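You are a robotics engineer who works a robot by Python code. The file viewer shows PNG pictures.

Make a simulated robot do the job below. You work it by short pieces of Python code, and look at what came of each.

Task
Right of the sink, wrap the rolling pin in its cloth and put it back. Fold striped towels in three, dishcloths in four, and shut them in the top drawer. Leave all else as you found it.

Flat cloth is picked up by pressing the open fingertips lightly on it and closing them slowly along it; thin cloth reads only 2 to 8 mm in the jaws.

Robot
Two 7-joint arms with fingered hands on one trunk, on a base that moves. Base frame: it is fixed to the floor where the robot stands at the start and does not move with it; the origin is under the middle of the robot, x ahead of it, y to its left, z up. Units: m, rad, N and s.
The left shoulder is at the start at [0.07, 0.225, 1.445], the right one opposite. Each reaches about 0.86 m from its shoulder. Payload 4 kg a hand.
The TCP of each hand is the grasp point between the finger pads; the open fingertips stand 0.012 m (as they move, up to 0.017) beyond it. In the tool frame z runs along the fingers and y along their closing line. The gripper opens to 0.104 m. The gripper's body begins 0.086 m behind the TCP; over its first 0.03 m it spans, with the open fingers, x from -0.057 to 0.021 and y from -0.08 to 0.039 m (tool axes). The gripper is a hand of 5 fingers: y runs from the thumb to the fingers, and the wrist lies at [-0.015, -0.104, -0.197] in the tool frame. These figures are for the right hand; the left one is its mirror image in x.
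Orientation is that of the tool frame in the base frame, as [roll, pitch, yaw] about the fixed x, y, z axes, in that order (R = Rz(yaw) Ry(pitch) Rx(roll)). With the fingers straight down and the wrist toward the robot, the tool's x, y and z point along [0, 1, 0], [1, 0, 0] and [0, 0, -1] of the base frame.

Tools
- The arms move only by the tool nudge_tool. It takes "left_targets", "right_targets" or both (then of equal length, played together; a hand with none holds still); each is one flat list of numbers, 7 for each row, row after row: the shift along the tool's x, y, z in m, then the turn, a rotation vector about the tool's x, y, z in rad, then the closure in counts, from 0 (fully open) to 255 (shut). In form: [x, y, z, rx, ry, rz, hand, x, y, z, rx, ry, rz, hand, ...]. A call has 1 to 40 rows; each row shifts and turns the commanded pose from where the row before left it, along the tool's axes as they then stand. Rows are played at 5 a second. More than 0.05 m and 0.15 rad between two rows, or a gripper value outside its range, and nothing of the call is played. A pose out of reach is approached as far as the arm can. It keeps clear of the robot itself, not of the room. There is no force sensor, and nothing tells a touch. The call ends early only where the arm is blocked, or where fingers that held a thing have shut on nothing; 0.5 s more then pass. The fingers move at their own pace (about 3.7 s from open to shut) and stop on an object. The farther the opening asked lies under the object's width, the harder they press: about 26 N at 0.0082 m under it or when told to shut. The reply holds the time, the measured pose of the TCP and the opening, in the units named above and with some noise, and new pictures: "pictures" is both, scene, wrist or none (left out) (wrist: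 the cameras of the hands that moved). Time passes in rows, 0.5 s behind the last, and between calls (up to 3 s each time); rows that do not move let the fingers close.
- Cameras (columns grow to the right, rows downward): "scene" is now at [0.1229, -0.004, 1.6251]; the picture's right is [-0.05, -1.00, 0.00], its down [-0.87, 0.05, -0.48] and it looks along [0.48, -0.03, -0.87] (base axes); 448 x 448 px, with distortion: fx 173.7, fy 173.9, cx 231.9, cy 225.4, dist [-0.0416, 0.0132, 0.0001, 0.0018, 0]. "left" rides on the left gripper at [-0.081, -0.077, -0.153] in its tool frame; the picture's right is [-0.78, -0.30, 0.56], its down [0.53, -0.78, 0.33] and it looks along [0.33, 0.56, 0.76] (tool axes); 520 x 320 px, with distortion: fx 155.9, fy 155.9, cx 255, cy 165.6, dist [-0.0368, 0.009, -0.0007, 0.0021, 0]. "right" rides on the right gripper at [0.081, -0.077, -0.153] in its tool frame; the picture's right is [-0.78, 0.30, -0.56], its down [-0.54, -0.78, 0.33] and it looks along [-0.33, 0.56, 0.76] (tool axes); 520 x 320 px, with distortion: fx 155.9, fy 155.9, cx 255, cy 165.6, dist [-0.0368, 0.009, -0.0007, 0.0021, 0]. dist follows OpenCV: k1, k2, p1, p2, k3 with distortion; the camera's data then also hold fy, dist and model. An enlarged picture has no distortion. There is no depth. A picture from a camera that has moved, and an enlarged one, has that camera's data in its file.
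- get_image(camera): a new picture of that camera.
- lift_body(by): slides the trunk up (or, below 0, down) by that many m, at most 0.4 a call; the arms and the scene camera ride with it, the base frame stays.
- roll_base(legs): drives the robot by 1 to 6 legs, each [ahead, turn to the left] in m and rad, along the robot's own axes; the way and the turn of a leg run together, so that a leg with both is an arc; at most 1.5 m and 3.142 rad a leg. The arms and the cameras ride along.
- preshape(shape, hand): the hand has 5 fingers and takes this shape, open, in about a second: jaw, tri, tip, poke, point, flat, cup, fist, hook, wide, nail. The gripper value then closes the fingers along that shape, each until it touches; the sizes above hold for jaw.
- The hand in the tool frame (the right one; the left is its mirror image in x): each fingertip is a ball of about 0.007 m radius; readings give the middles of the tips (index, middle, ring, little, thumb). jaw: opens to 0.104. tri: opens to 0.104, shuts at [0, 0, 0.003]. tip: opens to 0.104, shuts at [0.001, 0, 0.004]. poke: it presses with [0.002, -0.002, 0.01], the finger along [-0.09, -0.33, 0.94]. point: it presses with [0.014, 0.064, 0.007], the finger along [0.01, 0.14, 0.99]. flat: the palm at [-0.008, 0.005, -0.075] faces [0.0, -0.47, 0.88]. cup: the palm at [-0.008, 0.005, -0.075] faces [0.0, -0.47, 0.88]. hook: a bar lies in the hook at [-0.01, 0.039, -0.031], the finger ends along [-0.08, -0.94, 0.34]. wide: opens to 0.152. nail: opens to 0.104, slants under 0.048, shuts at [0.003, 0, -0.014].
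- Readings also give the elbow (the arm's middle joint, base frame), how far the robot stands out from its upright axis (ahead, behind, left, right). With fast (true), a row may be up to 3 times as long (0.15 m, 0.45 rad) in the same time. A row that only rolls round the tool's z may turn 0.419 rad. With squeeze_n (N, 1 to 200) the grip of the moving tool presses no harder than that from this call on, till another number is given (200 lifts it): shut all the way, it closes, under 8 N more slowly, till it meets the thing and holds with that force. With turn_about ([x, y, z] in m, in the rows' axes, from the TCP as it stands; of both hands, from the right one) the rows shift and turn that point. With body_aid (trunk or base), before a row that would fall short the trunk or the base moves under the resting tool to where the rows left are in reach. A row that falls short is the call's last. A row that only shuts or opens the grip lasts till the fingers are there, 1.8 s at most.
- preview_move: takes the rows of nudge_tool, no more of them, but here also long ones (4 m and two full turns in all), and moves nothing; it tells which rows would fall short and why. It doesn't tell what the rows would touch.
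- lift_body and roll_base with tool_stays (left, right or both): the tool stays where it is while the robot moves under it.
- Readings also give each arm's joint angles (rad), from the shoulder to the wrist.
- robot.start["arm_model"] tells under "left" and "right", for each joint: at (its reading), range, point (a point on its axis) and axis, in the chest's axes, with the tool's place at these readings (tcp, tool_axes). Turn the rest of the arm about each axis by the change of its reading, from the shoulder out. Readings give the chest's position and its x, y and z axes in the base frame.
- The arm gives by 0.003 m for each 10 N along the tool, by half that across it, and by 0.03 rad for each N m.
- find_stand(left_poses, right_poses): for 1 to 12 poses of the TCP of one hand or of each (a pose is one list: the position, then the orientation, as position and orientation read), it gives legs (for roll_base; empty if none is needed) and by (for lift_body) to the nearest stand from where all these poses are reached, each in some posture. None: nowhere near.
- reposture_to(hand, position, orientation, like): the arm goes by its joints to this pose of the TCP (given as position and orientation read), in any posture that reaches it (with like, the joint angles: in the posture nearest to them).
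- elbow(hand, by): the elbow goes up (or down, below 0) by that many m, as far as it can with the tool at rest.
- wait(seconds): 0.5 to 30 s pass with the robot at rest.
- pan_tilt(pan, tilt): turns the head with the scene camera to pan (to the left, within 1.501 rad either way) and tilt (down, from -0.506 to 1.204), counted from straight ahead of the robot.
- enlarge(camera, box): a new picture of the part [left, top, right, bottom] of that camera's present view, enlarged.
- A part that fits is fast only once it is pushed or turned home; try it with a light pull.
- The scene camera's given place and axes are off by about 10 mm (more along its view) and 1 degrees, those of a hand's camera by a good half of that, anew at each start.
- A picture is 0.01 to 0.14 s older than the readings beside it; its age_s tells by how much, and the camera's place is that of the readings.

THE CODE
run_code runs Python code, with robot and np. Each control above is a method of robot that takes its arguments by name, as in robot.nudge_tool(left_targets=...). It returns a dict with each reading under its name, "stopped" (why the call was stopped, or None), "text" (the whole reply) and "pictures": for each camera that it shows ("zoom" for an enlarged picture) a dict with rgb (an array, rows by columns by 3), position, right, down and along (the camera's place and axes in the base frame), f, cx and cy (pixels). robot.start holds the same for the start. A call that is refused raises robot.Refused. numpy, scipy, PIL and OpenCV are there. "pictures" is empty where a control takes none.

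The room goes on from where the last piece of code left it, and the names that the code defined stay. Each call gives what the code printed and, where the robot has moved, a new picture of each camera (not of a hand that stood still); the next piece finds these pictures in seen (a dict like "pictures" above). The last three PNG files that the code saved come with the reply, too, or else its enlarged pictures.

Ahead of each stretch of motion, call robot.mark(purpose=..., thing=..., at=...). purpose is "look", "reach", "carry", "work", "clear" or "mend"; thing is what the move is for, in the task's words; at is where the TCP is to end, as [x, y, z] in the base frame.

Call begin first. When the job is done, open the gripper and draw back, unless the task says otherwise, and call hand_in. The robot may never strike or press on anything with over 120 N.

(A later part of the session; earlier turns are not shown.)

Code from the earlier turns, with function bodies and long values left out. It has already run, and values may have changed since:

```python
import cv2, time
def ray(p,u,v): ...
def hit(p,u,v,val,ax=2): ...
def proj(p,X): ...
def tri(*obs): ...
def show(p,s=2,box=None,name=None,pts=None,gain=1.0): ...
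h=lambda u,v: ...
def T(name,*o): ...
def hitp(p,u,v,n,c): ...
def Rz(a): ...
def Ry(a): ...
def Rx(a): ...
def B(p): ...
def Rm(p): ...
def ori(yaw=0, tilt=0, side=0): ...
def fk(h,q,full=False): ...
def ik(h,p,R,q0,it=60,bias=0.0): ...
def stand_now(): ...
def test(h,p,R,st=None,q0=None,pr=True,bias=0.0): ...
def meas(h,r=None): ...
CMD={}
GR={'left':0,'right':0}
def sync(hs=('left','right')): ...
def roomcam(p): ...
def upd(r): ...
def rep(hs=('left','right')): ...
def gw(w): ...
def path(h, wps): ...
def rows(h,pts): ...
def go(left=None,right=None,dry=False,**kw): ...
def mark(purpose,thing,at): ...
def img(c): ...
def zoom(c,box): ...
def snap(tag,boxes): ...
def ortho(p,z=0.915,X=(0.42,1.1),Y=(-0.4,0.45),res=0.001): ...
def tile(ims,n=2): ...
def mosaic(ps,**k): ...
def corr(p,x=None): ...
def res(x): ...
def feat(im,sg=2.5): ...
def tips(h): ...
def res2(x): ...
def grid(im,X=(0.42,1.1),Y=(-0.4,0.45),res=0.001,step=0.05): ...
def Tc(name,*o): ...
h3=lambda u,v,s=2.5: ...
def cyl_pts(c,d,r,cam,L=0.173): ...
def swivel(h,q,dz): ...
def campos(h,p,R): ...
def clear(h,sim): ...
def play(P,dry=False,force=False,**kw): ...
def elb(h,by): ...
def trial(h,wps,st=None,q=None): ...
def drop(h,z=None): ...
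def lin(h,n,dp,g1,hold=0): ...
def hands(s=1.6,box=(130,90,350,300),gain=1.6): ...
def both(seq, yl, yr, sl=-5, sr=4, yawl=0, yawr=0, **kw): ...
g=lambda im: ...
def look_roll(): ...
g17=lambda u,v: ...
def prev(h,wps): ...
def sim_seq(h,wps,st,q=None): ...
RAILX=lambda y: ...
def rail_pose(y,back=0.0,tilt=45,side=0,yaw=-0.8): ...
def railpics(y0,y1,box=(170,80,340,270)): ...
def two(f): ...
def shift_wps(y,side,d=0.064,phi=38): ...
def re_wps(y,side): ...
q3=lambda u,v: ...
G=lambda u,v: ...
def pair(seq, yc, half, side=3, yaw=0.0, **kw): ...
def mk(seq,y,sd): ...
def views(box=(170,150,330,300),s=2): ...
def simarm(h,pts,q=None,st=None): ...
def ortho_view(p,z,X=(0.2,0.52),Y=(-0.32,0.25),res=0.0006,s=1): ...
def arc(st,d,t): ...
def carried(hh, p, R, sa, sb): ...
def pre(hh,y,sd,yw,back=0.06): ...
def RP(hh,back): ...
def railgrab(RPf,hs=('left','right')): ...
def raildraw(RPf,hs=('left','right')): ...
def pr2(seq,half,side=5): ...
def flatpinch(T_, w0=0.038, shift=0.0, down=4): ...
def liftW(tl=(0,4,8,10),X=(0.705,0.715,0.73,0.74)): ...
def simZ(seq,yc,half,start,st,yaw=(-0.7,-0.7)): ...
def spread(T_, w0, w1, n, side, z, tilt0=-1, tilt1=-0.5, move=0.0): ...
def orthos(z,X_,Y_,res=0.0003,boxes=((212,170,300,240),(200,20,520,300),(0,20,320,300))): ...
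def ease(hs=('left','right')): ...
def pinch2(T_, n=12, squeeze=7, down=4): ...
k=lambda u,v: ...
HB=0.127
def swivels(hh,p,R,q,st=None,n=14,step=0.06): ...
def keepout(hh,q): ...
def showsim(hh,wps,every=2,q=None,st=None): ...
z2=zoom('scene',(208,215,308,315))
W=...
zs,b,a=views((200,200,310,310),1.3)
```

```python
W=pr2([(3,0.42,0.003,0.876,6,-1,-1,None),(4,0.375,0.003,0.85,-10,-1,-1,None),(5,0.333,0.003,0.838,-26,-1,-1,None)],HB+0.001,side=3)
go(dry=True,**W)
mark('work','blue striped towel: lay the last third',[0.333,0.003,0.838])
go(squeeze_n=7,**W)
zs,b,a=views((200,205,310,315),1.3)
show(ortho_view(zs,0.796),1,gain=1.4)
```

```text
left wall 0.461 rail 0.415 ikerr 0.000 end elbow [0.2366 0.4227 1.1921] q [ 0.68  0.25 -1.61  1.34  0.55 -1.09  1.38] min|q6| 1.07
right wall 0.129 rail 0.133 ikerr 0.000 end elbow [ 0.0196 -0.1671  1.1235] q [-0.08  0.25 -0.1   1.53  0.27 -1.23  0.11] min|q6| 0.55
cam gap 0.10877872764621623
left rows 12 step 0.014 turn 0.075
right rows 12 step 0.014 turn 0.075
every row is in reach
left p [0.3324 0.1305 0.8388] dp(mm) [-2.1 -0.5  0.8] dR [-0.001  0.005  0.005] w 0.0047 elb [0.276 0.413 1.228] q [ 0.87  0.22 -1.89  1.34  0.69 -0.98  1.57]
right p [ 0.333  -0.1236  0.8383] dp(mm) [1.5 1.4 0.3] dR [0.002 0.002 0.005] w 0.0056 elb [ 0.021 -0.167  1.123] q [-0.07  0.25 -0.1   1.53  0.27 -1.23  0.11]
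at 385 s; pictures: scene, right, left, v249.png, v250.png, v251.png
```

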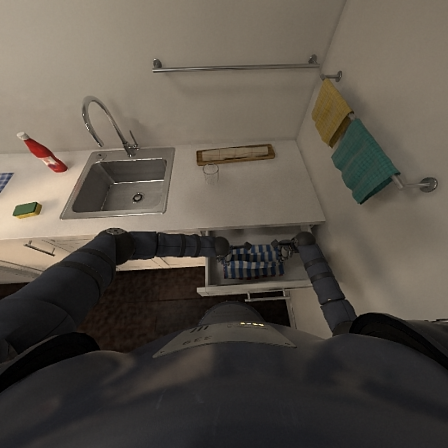

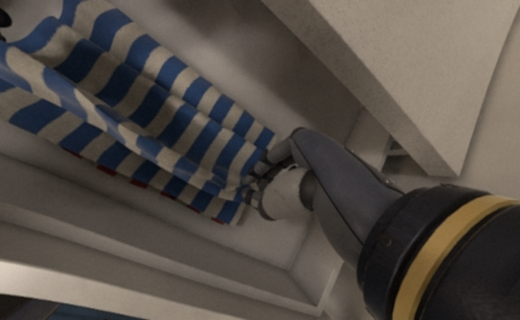

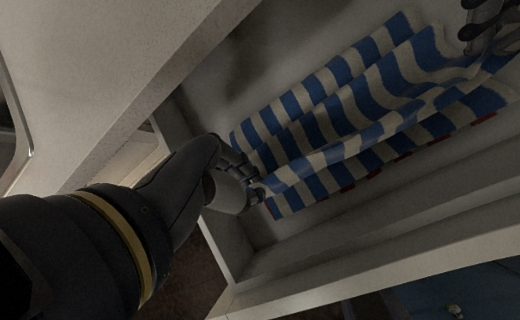

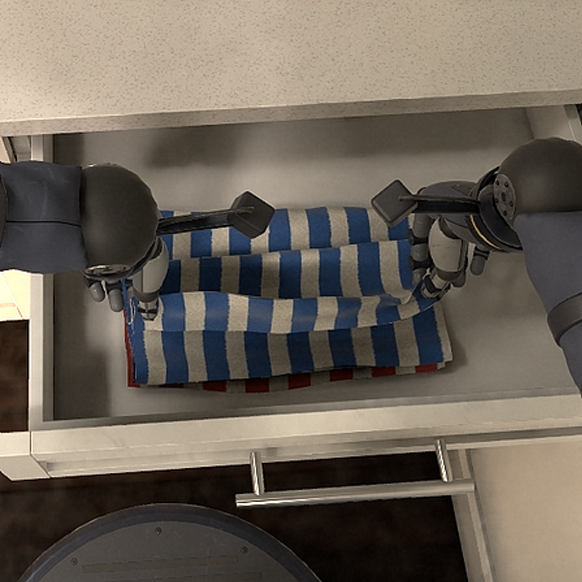

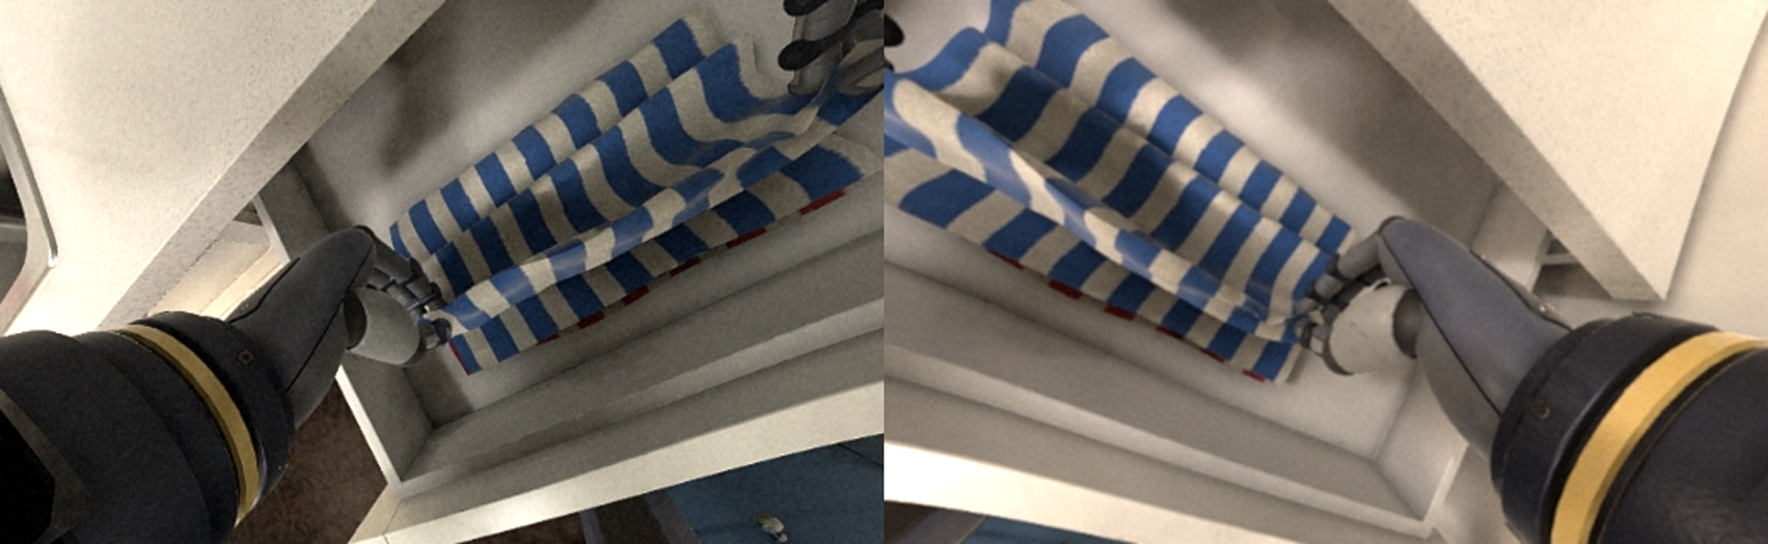

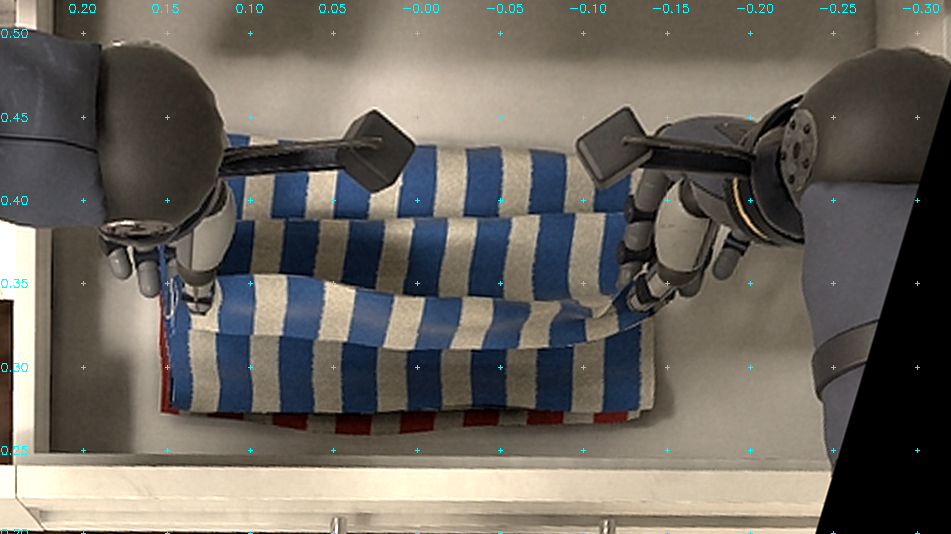

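```python
def profile(p,Y,X=(0.24,0.48),Z=(0.76,0.88),res=0.00025,gain=2.2):
    p=corr(p);xs=np.arange(X[0],X[1],res);zz=np.arange(Z[1],Z[0],-res)
    XX,ZZ=np.meshgrid(xs,zz);P_=np.c_[XX.ravel(),np.full(XX.size,Y),ZZ.ravel()]
    uv=np.array(proj(p,P_),dtype=np.float32).reshape(len(zz),len(xs),2)
    im=np.clip(cv2.remap(p['rgb'],uv[...,0],uv[...,1],cv2.INTER_CUBIC)*gain,0,255).astype(np.uint8).copy()
    for x in np.arange(np.ceil(X[0]/0.02)*0.02,X[1],0.02):
        for z in np.arange(np.ceil(Z[0]/0.02)*0.02,Z[1],0.02): cv2.drawMarker(im,(int((x-X[0])/res),int((Z[1]-z)/res)),(0,255,0),0,6)
        cv2.putText(im,'%.2f'%x,(int((x-X[0])/res)-14,12),0,0.4,(0,255,0))
    for z in np.arange(np.ceil(Z[0]/0.02)*0.02,Z[1],0.02): cv2.putText(im,'%.2f'%z,(0,int((Z[1]-z)/res)),0,0.4,(0,255,0))
    return im
show(np.vstack([profile(zoom('left',(370,0,520,130)),-0.143),profile(zoom('right',(0,0,130,130)),0.146,gain=1.8)]),1)
```

```text
at 385 s; pictures: v252.png
```

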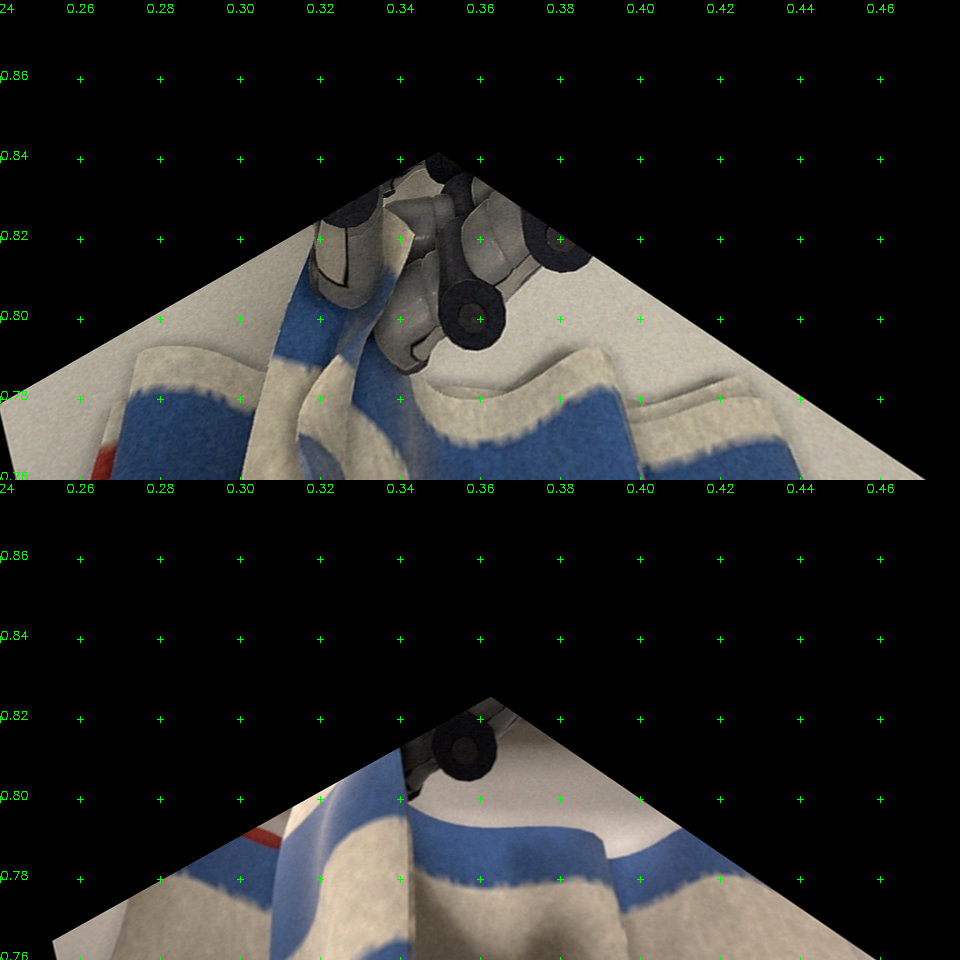

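```python
W=pr2([(4,0.39,0.003,0.866,-10,-1,-1,None),(4,0.434,0.003,0.864,2,-1,-1,None),(2,0.425,0.003,0.852,0,-1,-1,None),(4,0.385,0.003,0.834,-14,-1,-1,None),(4,0.352,0.003,0.822,-28,-1,-1,None)],HB+0.001,side=3)
go(dry=True,**W)
mark('mend','blue striped towel: even out the last two thirds',[0.352,0.003,0.822])
go(squeeze_n=7,**W)
zs,b,a=views((200,205,310,315),1.3)
show(ortho_view(zs,0.79),1,gain=1.4)
```

```text
left wall 0.461 rail 0.411 ikerr 0.000 end elbow [0.2411 0.4052 1.1922] q [ 0.69  0.2  -1.59  1.18  0.63 -1.03  1.28] min|q6| 1.01
right wall 0.128 rail 0.125 ikerr 0.000 end elbow [ 0.0498 -0.163   1.1232] q [ 0.02  0.24 -0.12  1.38  0.28 -1.22  0.1 ] min|q6| 0.74
cam gap 0.11026028302589383
left rows 18 step 0.021 turn 0.092
right rows 18 step 0.021 turn 0.092
every row is in reach
left p [0.3516 0.1304 0.8224] dp(mm) [-2.  -0.6  0.4] dR [-0.005  0.005  0.004] w 0.0047 elb [0.277 0.397 1.225] q [ 0.86  0.17 -1.88  1.19  0.8  -0.91  1.45]
right p [ 0.3525 -0.1237  0.8225] dp(mm) [2.  1.3 0.5] dR [ 0.005 -0.002  0.006] w 0.0056 elb [ 0.051 -0.164  1.123] q [ 0.02  0.24 -0.12  1.38  0.28 -1.22  0.09]
at 390 s; pictures: scene, right, left, v253.png, v254.png, v255.png
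```

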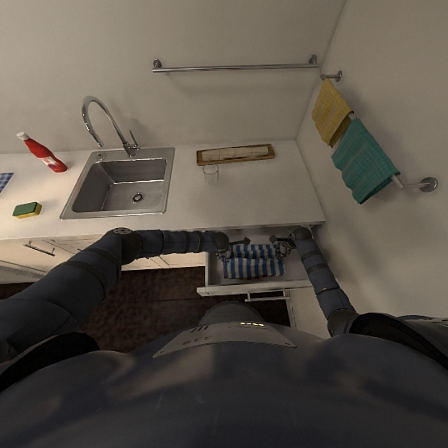

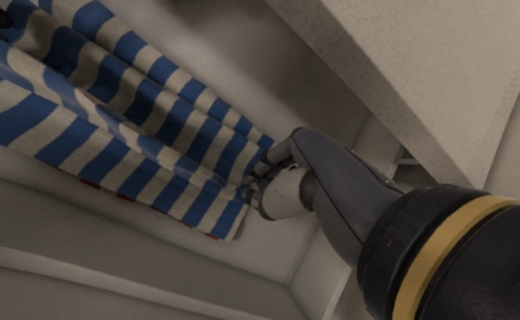

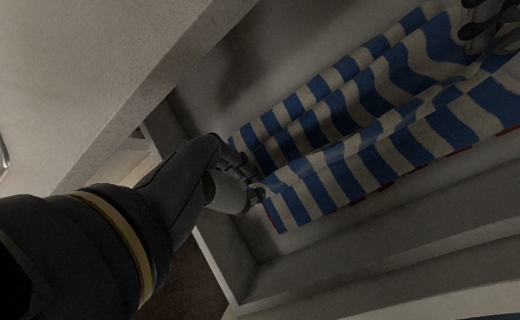

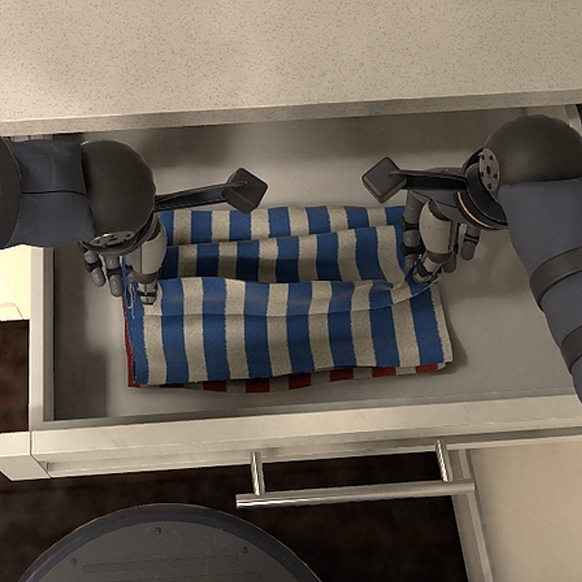

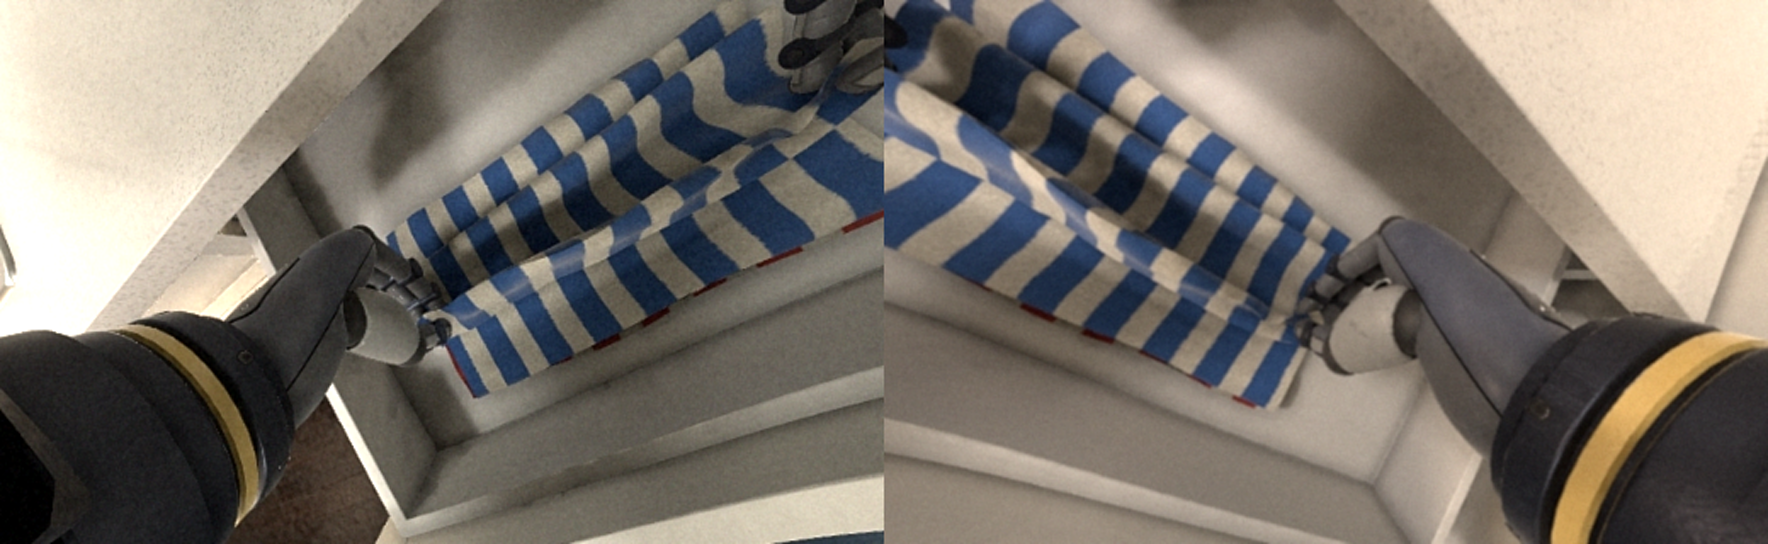

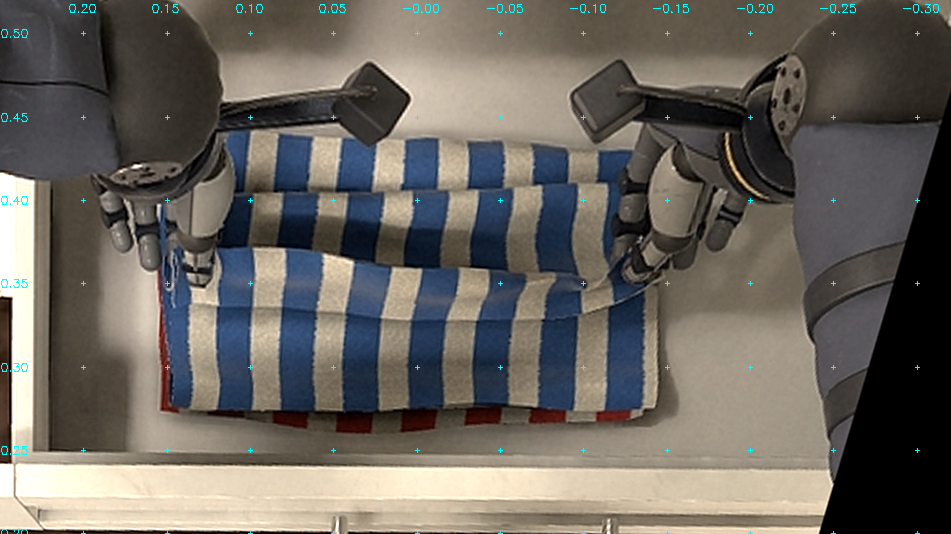

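```python
mark('work','blue striped towel: set the hem down',[0.336,0.003,0.811])
go(squeeze_n=7,**pr2([(3,0.337,0.003,0.811,-33,-1,-1,None)],HB+0.002,side=3))
mark('clear','blue striped towel',[0.35,0.003,0.93])
go(**pr2([(3,0.334,0.003,0.812,-33,-1,-1,gw(0.022)),(2,0.329,0.003,0.818,-33,-1,-1,None),(3,0.322,0.003,0.85,-28,-1,-1,None),(4,0.34,0.003,0.93,-10,-1,-1,gw(0.035))],HB+0.002,side=3))
zs,b,a=views((200,205,310,315),1.3)
show(ortho_view(zs,0.79),1,gain=1.4)
```

```text
left p [0.3362 0.1313 0.8114] dp(mm) [-2.3 -0.7  0.4] dR [0.002 0.003 0.004] w 0.0047 elb [0.272 0.39  1.219] q [ 0.84  0.15 -1.87  1.12  0.91 -0.91  1.34]
right p [ 0.3369 -0.1245  0.8117] dp(mm) [1.5 1.5 0.7] dR [0.006 0.002 0.004] w 0.0056 elb [ 0.06  -0.162  1.124] q [ 0.04  0.24 -0.13  1.32  0.29 -1.26  0.09]
left p [0.3406 0.1317 0.9303] dp(mm) [-1.  -0.3  0.3] dR [-0.003  0.005  0.007] w 0.035 elb [0.292 0.445 1.26 ] q [ 0.97  0.32 -1.92  1.76  0.37 -1.27  1.86]
right p [ 0.3401 -0.1245  0.931 ] dp(mm) [1.7 1.5 1. ] dR [ 0.001 -0.002 -0.002] w 0.0347 elb [-0.04  -0.176  1.133] q [-0.26  0.28 -0.02  1.94  0.25 -1.18  0.15]
at 394 s; pictures: scene, right, left, v256.png, v257.png, v258.png
```

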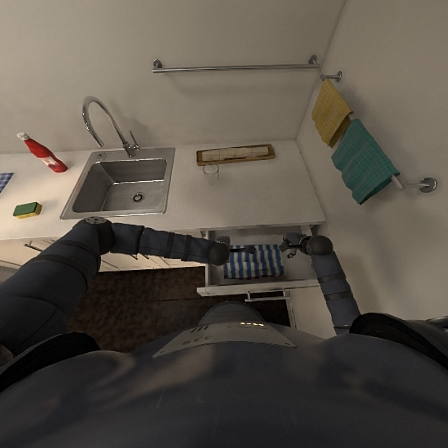

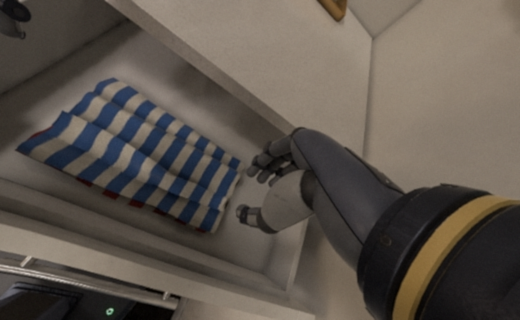

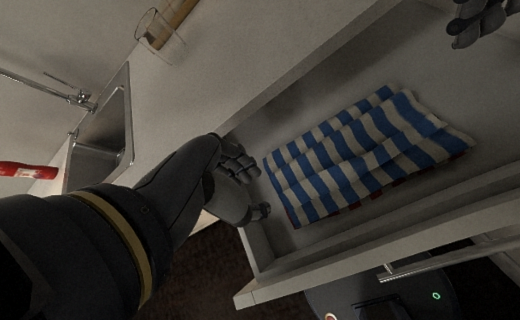

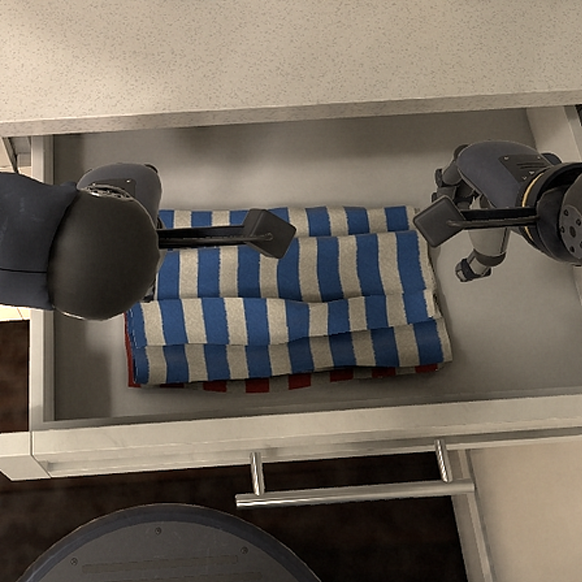

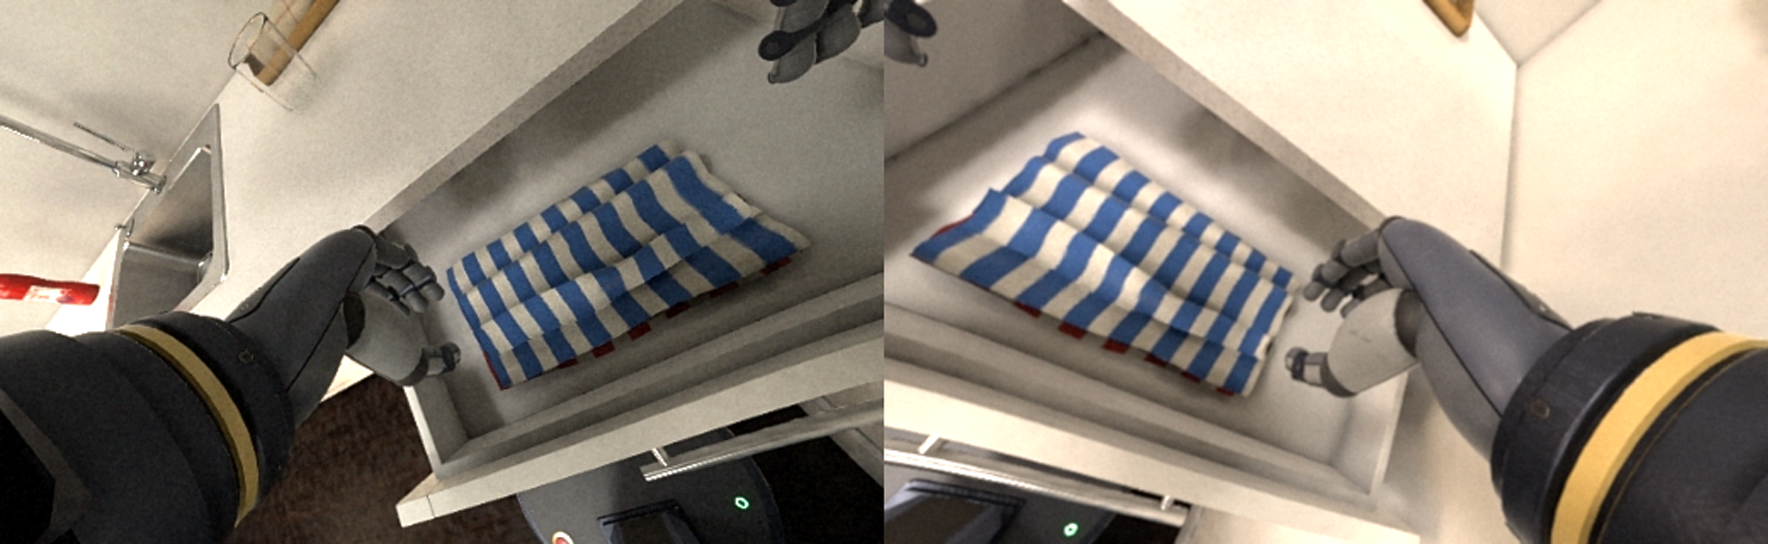

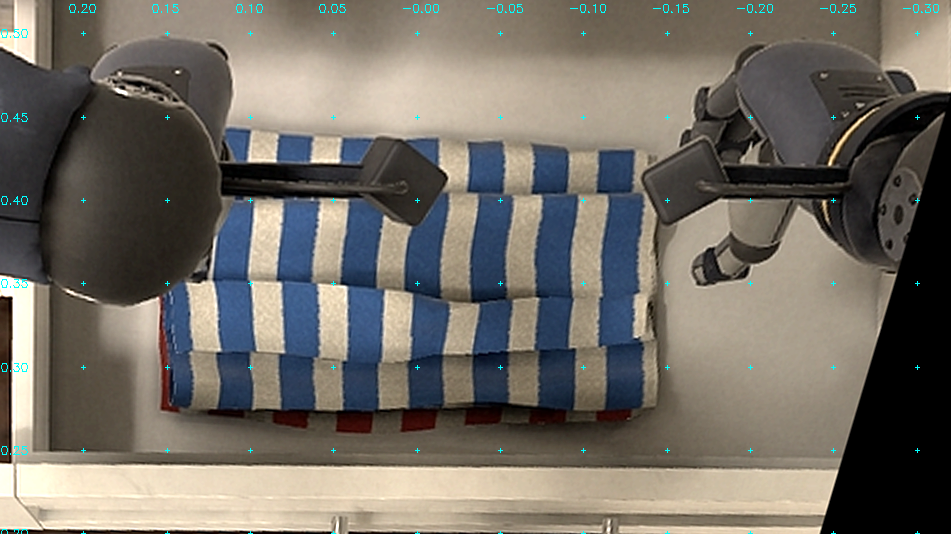

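```python
show(np.vstack([profile(zoom('left',(360,60,500,180)),-0.143,Z=(0.75,0.84)),profile(zoom('right',(0,50,150,180)),0.147,Z=(0.75,0.84),gain=1.8)]),1)
bl=zoom('left',(250,70,490,240));ar=zoom('right',(5,65,255,240));show(bl,2.4,gain=2.4);show(ar,2.4,gain=1.8)
```

```text
at 394 s; pictures: v259.png, v260.png, v261.png
```

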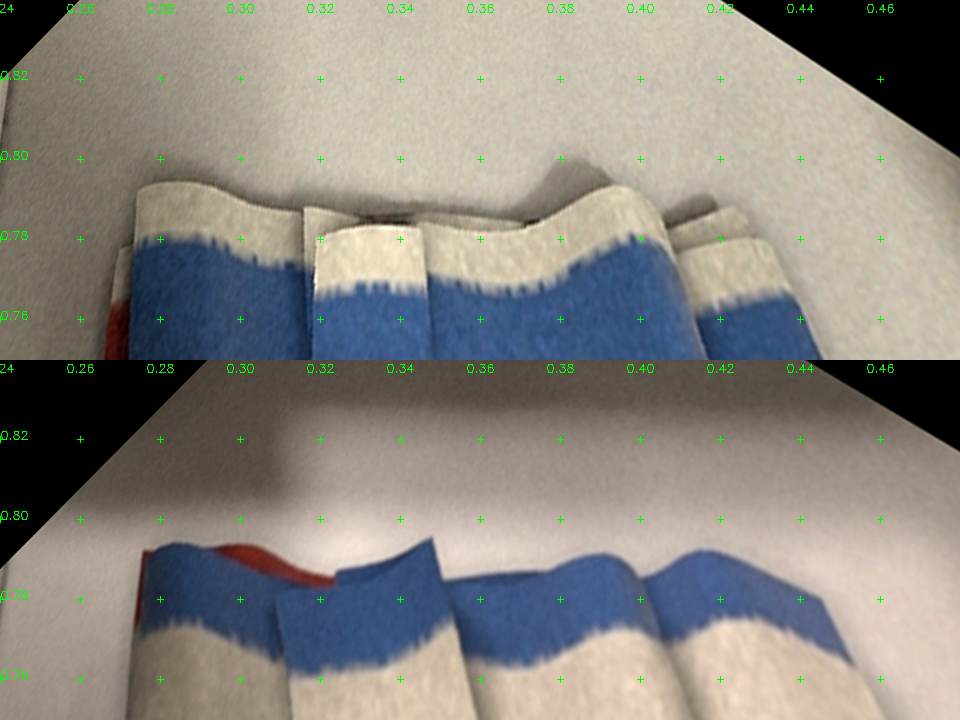

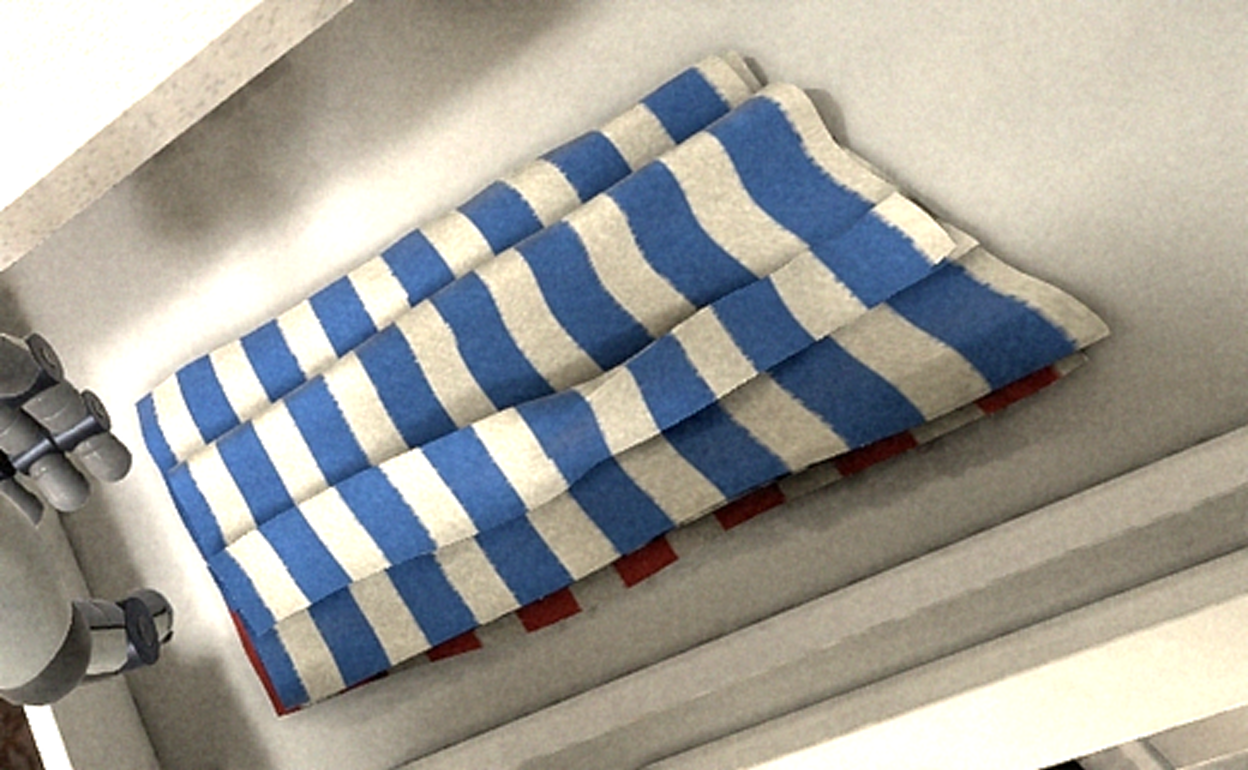

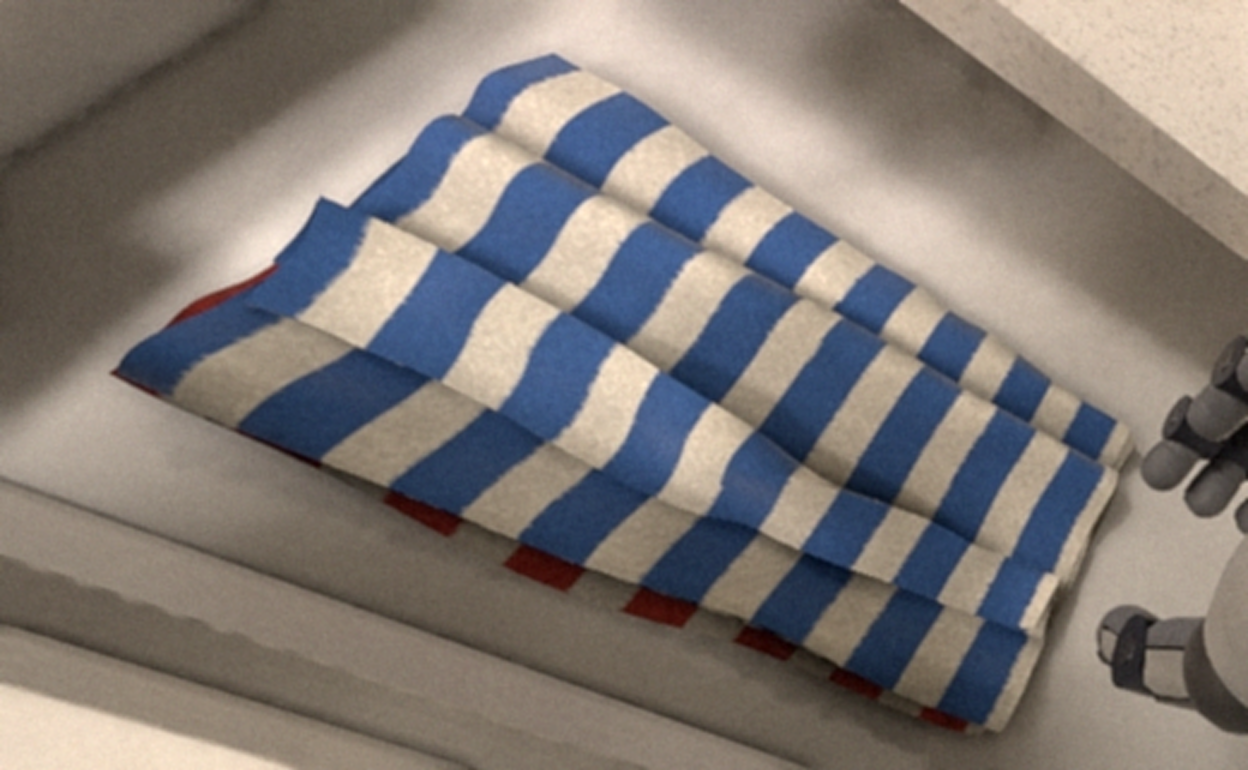

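```python
S4=spread({'left':(0.315,0.112),'right':(0.320,-0.103)},0.042,0.094,11,3.0,0.7915,tilt0=0.0,tilt1=0.0,move=-0.052)
W={hh:[(6,S4[hh][0][0]+[0,0,0.03],S4[hh][0][1],S4[hh][0][2]),(4,S4[hh][0][0]+[0,0,0.0015],None,None),(1,S4[hh][0][0]+[0,0,0.0015],None,None)] for hh in S4}
go(dry=True,**W)
mark('mend','blue striped towel: smooth the pleat',[0.345,0.005,0.793])
go(**W)
print(tips('left'));print(tips('right'))
b,a=hands()
```

```text
left wall 0.443 rail 0.404 ikerr 0.000 end elbow [0.1826 0.3965 1.153 ] q [ 0.48  0.17 -1.65  1.21 -0.21 -1.03  1.79] min|q6| 1.03
right wall 0.122 rail 0.110 ikerr 0.000 end elbow [-0.0335 -0.1549  1.1272] q [-0.24  0.22 -0.15  1.45  0.12 -0.53  0.19] min|q6| 0.53
cam gap 0.06957889440163917
left rows 11 step 0.025 turn 0.042
right rows 11 step 0.025 turn 0.042
every row is in reach
left p [0.3411 0.1117 0.7932] dp(mm) [-1.9 -0.3  0.2] dR [-0.002  0.002 -0.001] w 0.0422 elb [0.24  0.378 1.188] q [ 0.71  0.11 -2.04  1.22 -0.01 -1.06  2.07]
right p [ 0.35   -0.1011  0.7939] dp(mm) [2.  1.9 0.9] dR [ 0.004  0.002 -0.   ] w 0.0409 elb [-0.033 -0.15   1.125] q [-0.24  0.2  -0.13  1.45  0.13 -0.54  0.16]
[[0.3689 0.1057 0.7896]
 [0.3694 0.1225 0.7883]
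 [0.3691 0.1394 0.7918]
 [0.3724 0.1548 0.803 ]
 [0.3122 0.1125 0.7898]]
[[ 0.3789 -0.0958  0.79  ]
 [ 0.3772 -0.1123  0.7894]
 [ 0.3771 -0.1293  0.7921]
 [ 0.3798 -0.1437  0.8034]
 [ 0.3218 -0.1004  0.7916]]
at 396 s; pictures: scene, right, left, v262.png
```

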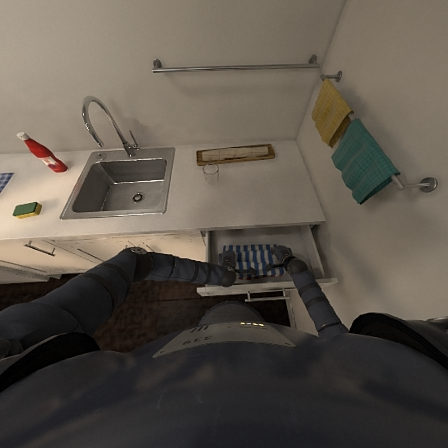

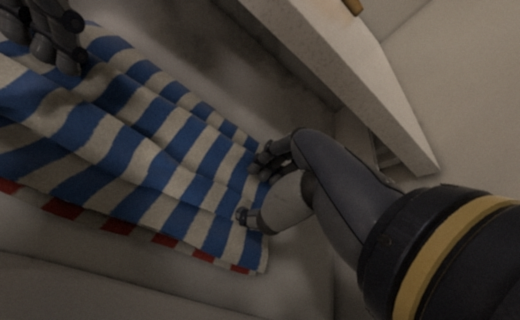

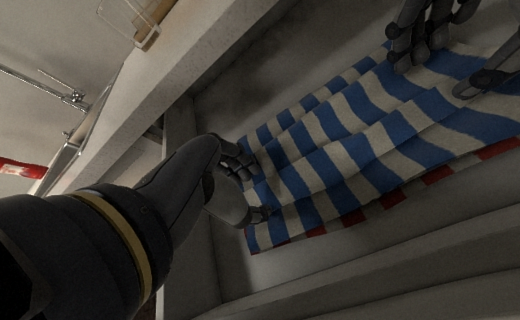

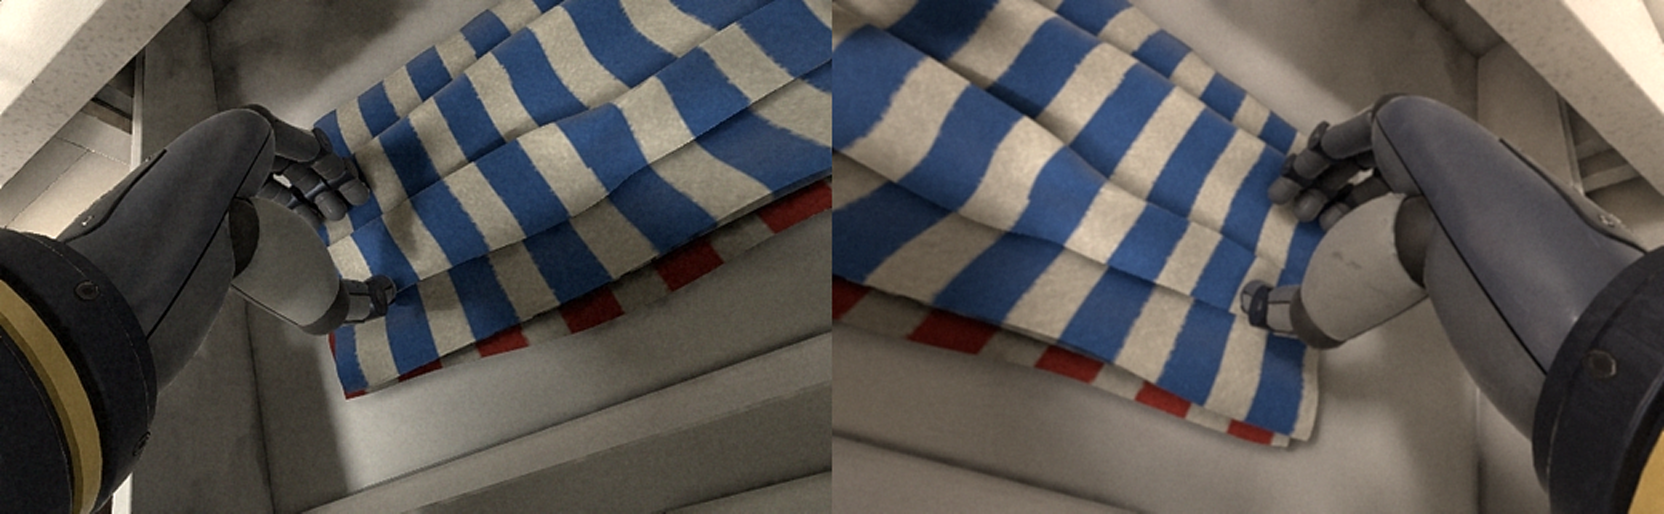

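```python
off={'left':np.array([0.005,0,-0.0012]),'right':np.array([-0.001,0,-0.0002])}
P={hh:[(S4[hh][0][0]+off[hh]+[0,0,0.002],S4[hh][0][1],S4[hh][0][2])]+[(p+off[hh],R,g_) for p,R,g_ in [S4[hh][0]]+S4[hh]+[S4[hh][-1]]] for hh in S4}
mark('mend','blue striped towel: smooth the pleat',[0.32,0.005,0.791])
play(P)
print(tips('left'));print(tips('right'))
b,a=hands()
zs=zoom('scene',(200,205,310,315));show(ortho_view(zs,0.787),1,gain=1.6)
```

```text
left p [0.3195 0.1122 0.7906] dp(mm) [-2.5  0.2  0.3] dR [-0.002  0.001 -0.001] w 0.0924 elb [0.229 0.382 1.18 ] q [ 0.67  0.12 -2.04  1.25 -0.06 -1.1   2.09]
right p [ 0.3226 -0.101   0.7924] dp(mm) [1.6 2.  1.1] dR [ 0.004  0.002 -0.   ] w 0.0955 elb [-0.057 -0.15   1.131] q [-0.32  0.2  -0.12  1.5   0.12 -0.52  0.17]
[[0.3735 0.1055 0.787 ]
 [0.3735 0.1218 0.7857]
 [0.3754 0.1395 0.7882]
 [0.3741 0.1552 0.8049]
 [0.2643 0.1128 0.7878]]
[[ 0.3768 -0.096   0.7883]
 [ 0.3769 -0.1122  0.7882]
 [ 0.3767 -0.13    0.7903]
 [ 0.3744 -0.1437  0.8064]
 [ 0.2673 -0.1004  0.7899]]
at 399 s; pictures: scene, right, left, v263.png, v264.png
```

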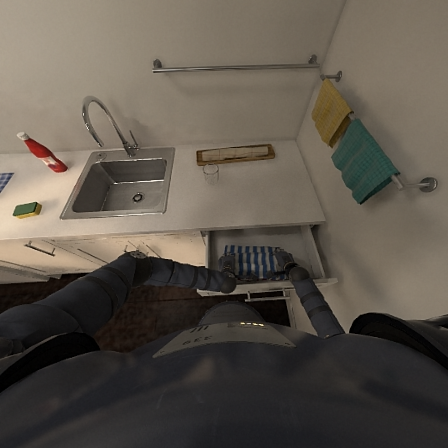

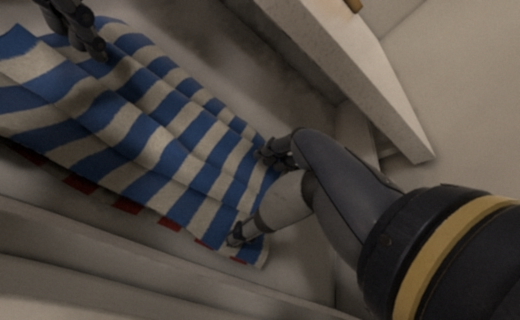

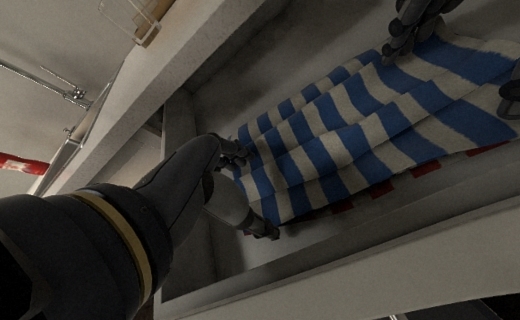

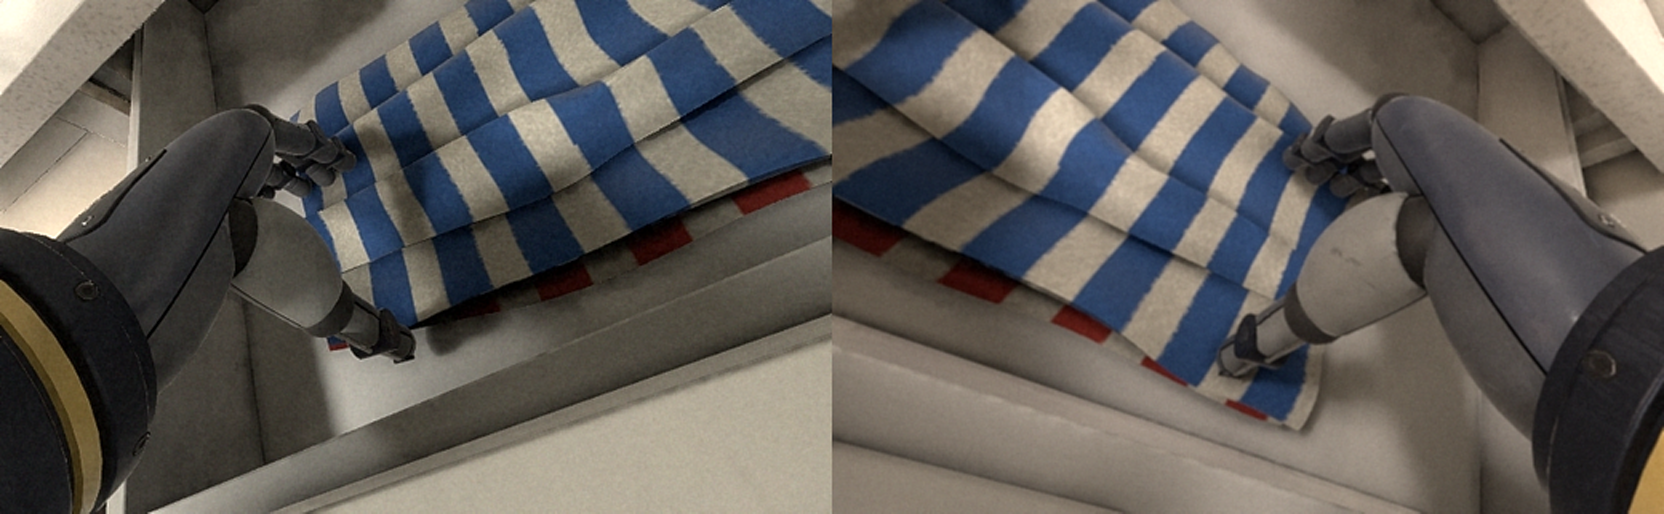

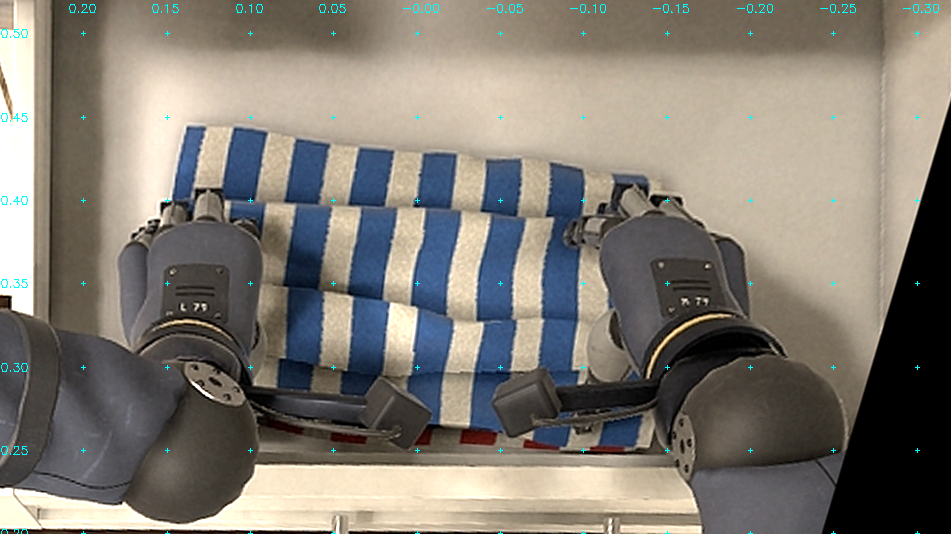

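```python
rep()
print(CMD, GR)
import inspect
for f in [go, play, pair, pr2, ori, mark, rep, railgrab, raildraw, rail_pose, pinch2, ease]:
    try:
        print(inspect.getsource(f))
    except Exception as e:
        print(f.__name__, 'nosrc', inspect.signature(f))
```

```text
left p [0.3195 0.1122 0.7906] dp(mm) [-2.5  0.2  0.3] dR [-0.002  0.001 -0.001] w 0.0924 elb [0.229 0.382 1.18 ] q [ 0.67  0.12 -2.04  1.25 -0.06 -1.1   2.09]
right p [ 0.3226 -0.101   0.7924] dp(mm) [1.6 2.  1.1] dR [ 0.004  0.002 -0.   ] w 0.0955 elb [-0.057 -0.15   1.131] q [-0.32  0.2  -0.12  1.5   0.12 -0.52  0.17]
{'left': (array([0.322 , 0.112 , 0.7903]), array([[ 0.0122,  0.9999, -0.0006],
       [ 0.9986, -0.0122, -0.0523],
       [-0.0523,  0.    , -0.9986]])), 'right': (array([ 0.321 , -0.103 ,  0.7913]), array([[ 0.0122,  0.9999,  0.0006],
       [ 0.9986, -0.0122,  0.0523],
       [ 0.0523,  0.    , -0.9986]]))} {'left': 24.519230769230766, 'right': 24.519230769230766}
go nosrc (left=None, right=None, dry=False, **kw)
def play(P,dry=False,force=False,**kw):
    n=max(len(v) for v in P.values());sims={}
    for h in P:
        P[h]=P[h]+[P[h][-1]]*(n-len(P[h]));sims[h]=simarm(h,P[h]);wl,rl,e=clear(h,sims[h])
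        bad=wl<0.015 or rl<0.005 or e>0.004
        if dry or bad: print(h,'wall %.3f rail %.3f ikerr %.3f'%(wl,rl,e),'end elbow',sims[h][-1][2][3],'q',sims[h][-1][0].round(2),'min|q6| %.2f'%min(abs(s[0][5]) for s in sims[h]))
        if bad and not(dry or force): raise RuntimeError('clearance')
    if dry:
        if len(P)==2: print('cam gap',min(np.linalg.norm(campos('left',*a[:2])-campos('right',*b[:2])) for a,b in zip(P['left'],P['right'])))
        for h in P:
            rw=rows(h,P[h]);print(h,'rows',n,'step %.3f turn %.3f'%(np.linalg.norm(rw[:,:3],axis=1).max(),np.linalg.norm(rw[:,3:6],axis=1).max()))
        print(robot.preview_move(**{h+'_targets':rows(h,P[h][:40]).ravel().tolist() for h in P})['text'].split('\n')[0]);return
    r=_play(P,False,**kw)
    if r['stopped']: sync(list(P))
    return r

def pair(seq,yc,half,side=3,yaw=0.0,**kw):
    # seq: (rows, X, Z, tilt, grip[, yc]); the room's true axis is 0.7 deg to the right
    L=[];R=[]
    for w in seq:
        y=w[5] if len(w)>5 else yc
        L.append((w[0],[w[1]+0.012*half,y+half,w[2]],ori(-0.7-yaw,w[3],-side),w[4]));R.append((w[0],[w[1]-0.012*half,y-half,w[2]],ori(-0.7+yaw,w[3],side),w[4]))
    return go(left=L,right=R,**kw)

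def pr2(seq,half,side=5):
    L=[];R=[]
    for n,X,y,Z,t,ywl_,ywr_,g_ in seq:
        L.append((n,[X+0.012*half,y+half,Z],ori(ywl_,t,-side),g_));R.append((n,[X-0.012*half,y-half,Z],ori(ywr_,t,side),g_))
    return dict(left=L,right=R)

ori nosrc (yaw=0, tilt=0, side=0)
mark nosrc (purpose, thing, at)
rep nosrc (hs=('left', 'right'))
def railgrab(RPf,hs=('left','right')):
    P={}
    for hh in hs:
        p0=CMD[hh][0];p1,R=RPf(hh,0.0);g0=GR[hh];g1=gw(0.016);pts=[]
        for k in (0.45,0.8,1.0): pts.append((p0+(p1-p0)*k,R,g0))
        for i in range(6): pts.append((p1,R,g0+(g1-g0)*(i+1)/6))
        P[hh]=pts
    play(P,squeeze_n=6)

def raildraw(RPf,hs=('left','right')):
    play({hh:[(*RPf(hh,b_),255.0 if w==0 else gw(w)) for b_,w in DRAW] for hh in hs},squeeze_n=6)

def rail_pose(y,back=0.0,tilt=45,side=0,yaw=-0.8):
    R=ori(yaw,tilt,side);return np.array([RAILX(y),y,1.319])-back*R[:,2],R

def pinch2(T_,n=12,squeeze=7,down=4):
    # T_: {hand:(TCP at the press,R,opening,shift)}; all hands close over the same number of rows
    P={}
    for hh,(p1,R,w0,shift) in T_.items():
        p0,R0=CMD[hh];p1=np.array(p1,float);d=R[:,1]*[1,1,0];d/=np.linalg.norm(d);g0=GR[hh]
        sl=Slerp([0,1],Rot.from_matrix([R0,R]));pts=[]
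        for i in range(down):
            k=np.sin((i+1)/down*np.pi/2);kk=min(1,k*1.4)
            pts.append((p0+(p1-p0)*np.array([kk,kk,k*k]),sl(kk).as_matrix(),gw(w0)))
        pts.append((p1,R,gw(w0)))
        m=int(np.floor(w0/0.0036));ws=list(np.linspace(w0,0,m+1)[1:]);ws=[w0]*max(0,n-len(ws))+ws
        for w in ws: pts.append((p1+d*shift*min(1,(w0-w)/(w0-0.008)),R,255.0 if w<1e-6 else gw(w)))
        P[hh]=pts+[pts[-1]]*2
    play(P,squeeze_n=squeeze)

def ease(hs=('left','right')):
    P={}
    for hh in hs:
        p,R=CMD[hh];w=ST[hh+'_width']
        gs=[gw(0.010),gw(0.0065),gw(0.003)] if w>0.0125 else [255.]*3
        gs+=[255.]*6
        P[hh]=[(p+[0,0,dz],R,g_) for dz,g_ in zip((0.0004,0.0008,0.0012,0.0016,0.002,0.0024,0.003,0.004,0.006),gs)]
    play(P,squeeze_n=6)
at 399 s; pictures: none, as the robot has not moved
```

```python
mark('clear','blue striped towel in the drawer',[0.36,0.0,1.02])
pl,Rl=CMD['left'];pr_,Rr=CMD['right']
W=dict(left=[(2,pl+[0.002,0,0.018],Rl,None),(2,pl+[0.008,0,0.07],Rl,gw(0.075)),(5,[0.36,0.125,1.03],ori(-0.7,20,-3),gw(0.042))],
       right=[(2,pr_+[0.002,0,0.018],Rr,None),(2,pr_+[0.008,0,0.07],Rr,gw(0.075)),(5,[0.36,-0.10,1.03],ori(-0.7,20,3),gw(0.042))])
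go(**W,dry=True)
```

```text
left wall 0.443 rail 0.394 ikerr 0.000 end elbow [0.2103 0.4625 1.185 ] q [ 0.6   0.37 -1.62  2.01 -0.41 -1.61  1.61] min|q6| 1.07
right wall 0.125 rail 0.133 ikerr 0.000 end elbow [-0.1119 -0.1687  1.155 ] q [-0.5   0.26 -0.02  2.23  0.06 -0.72  0.24] min|q6| 0.52
cam gap 0.06925931763421174
left rows 9 step 0.045 turn 0.103
right rows 9 step 0.045 turn 0.103
every row is in reach
at 399 s; pictures: scene
```

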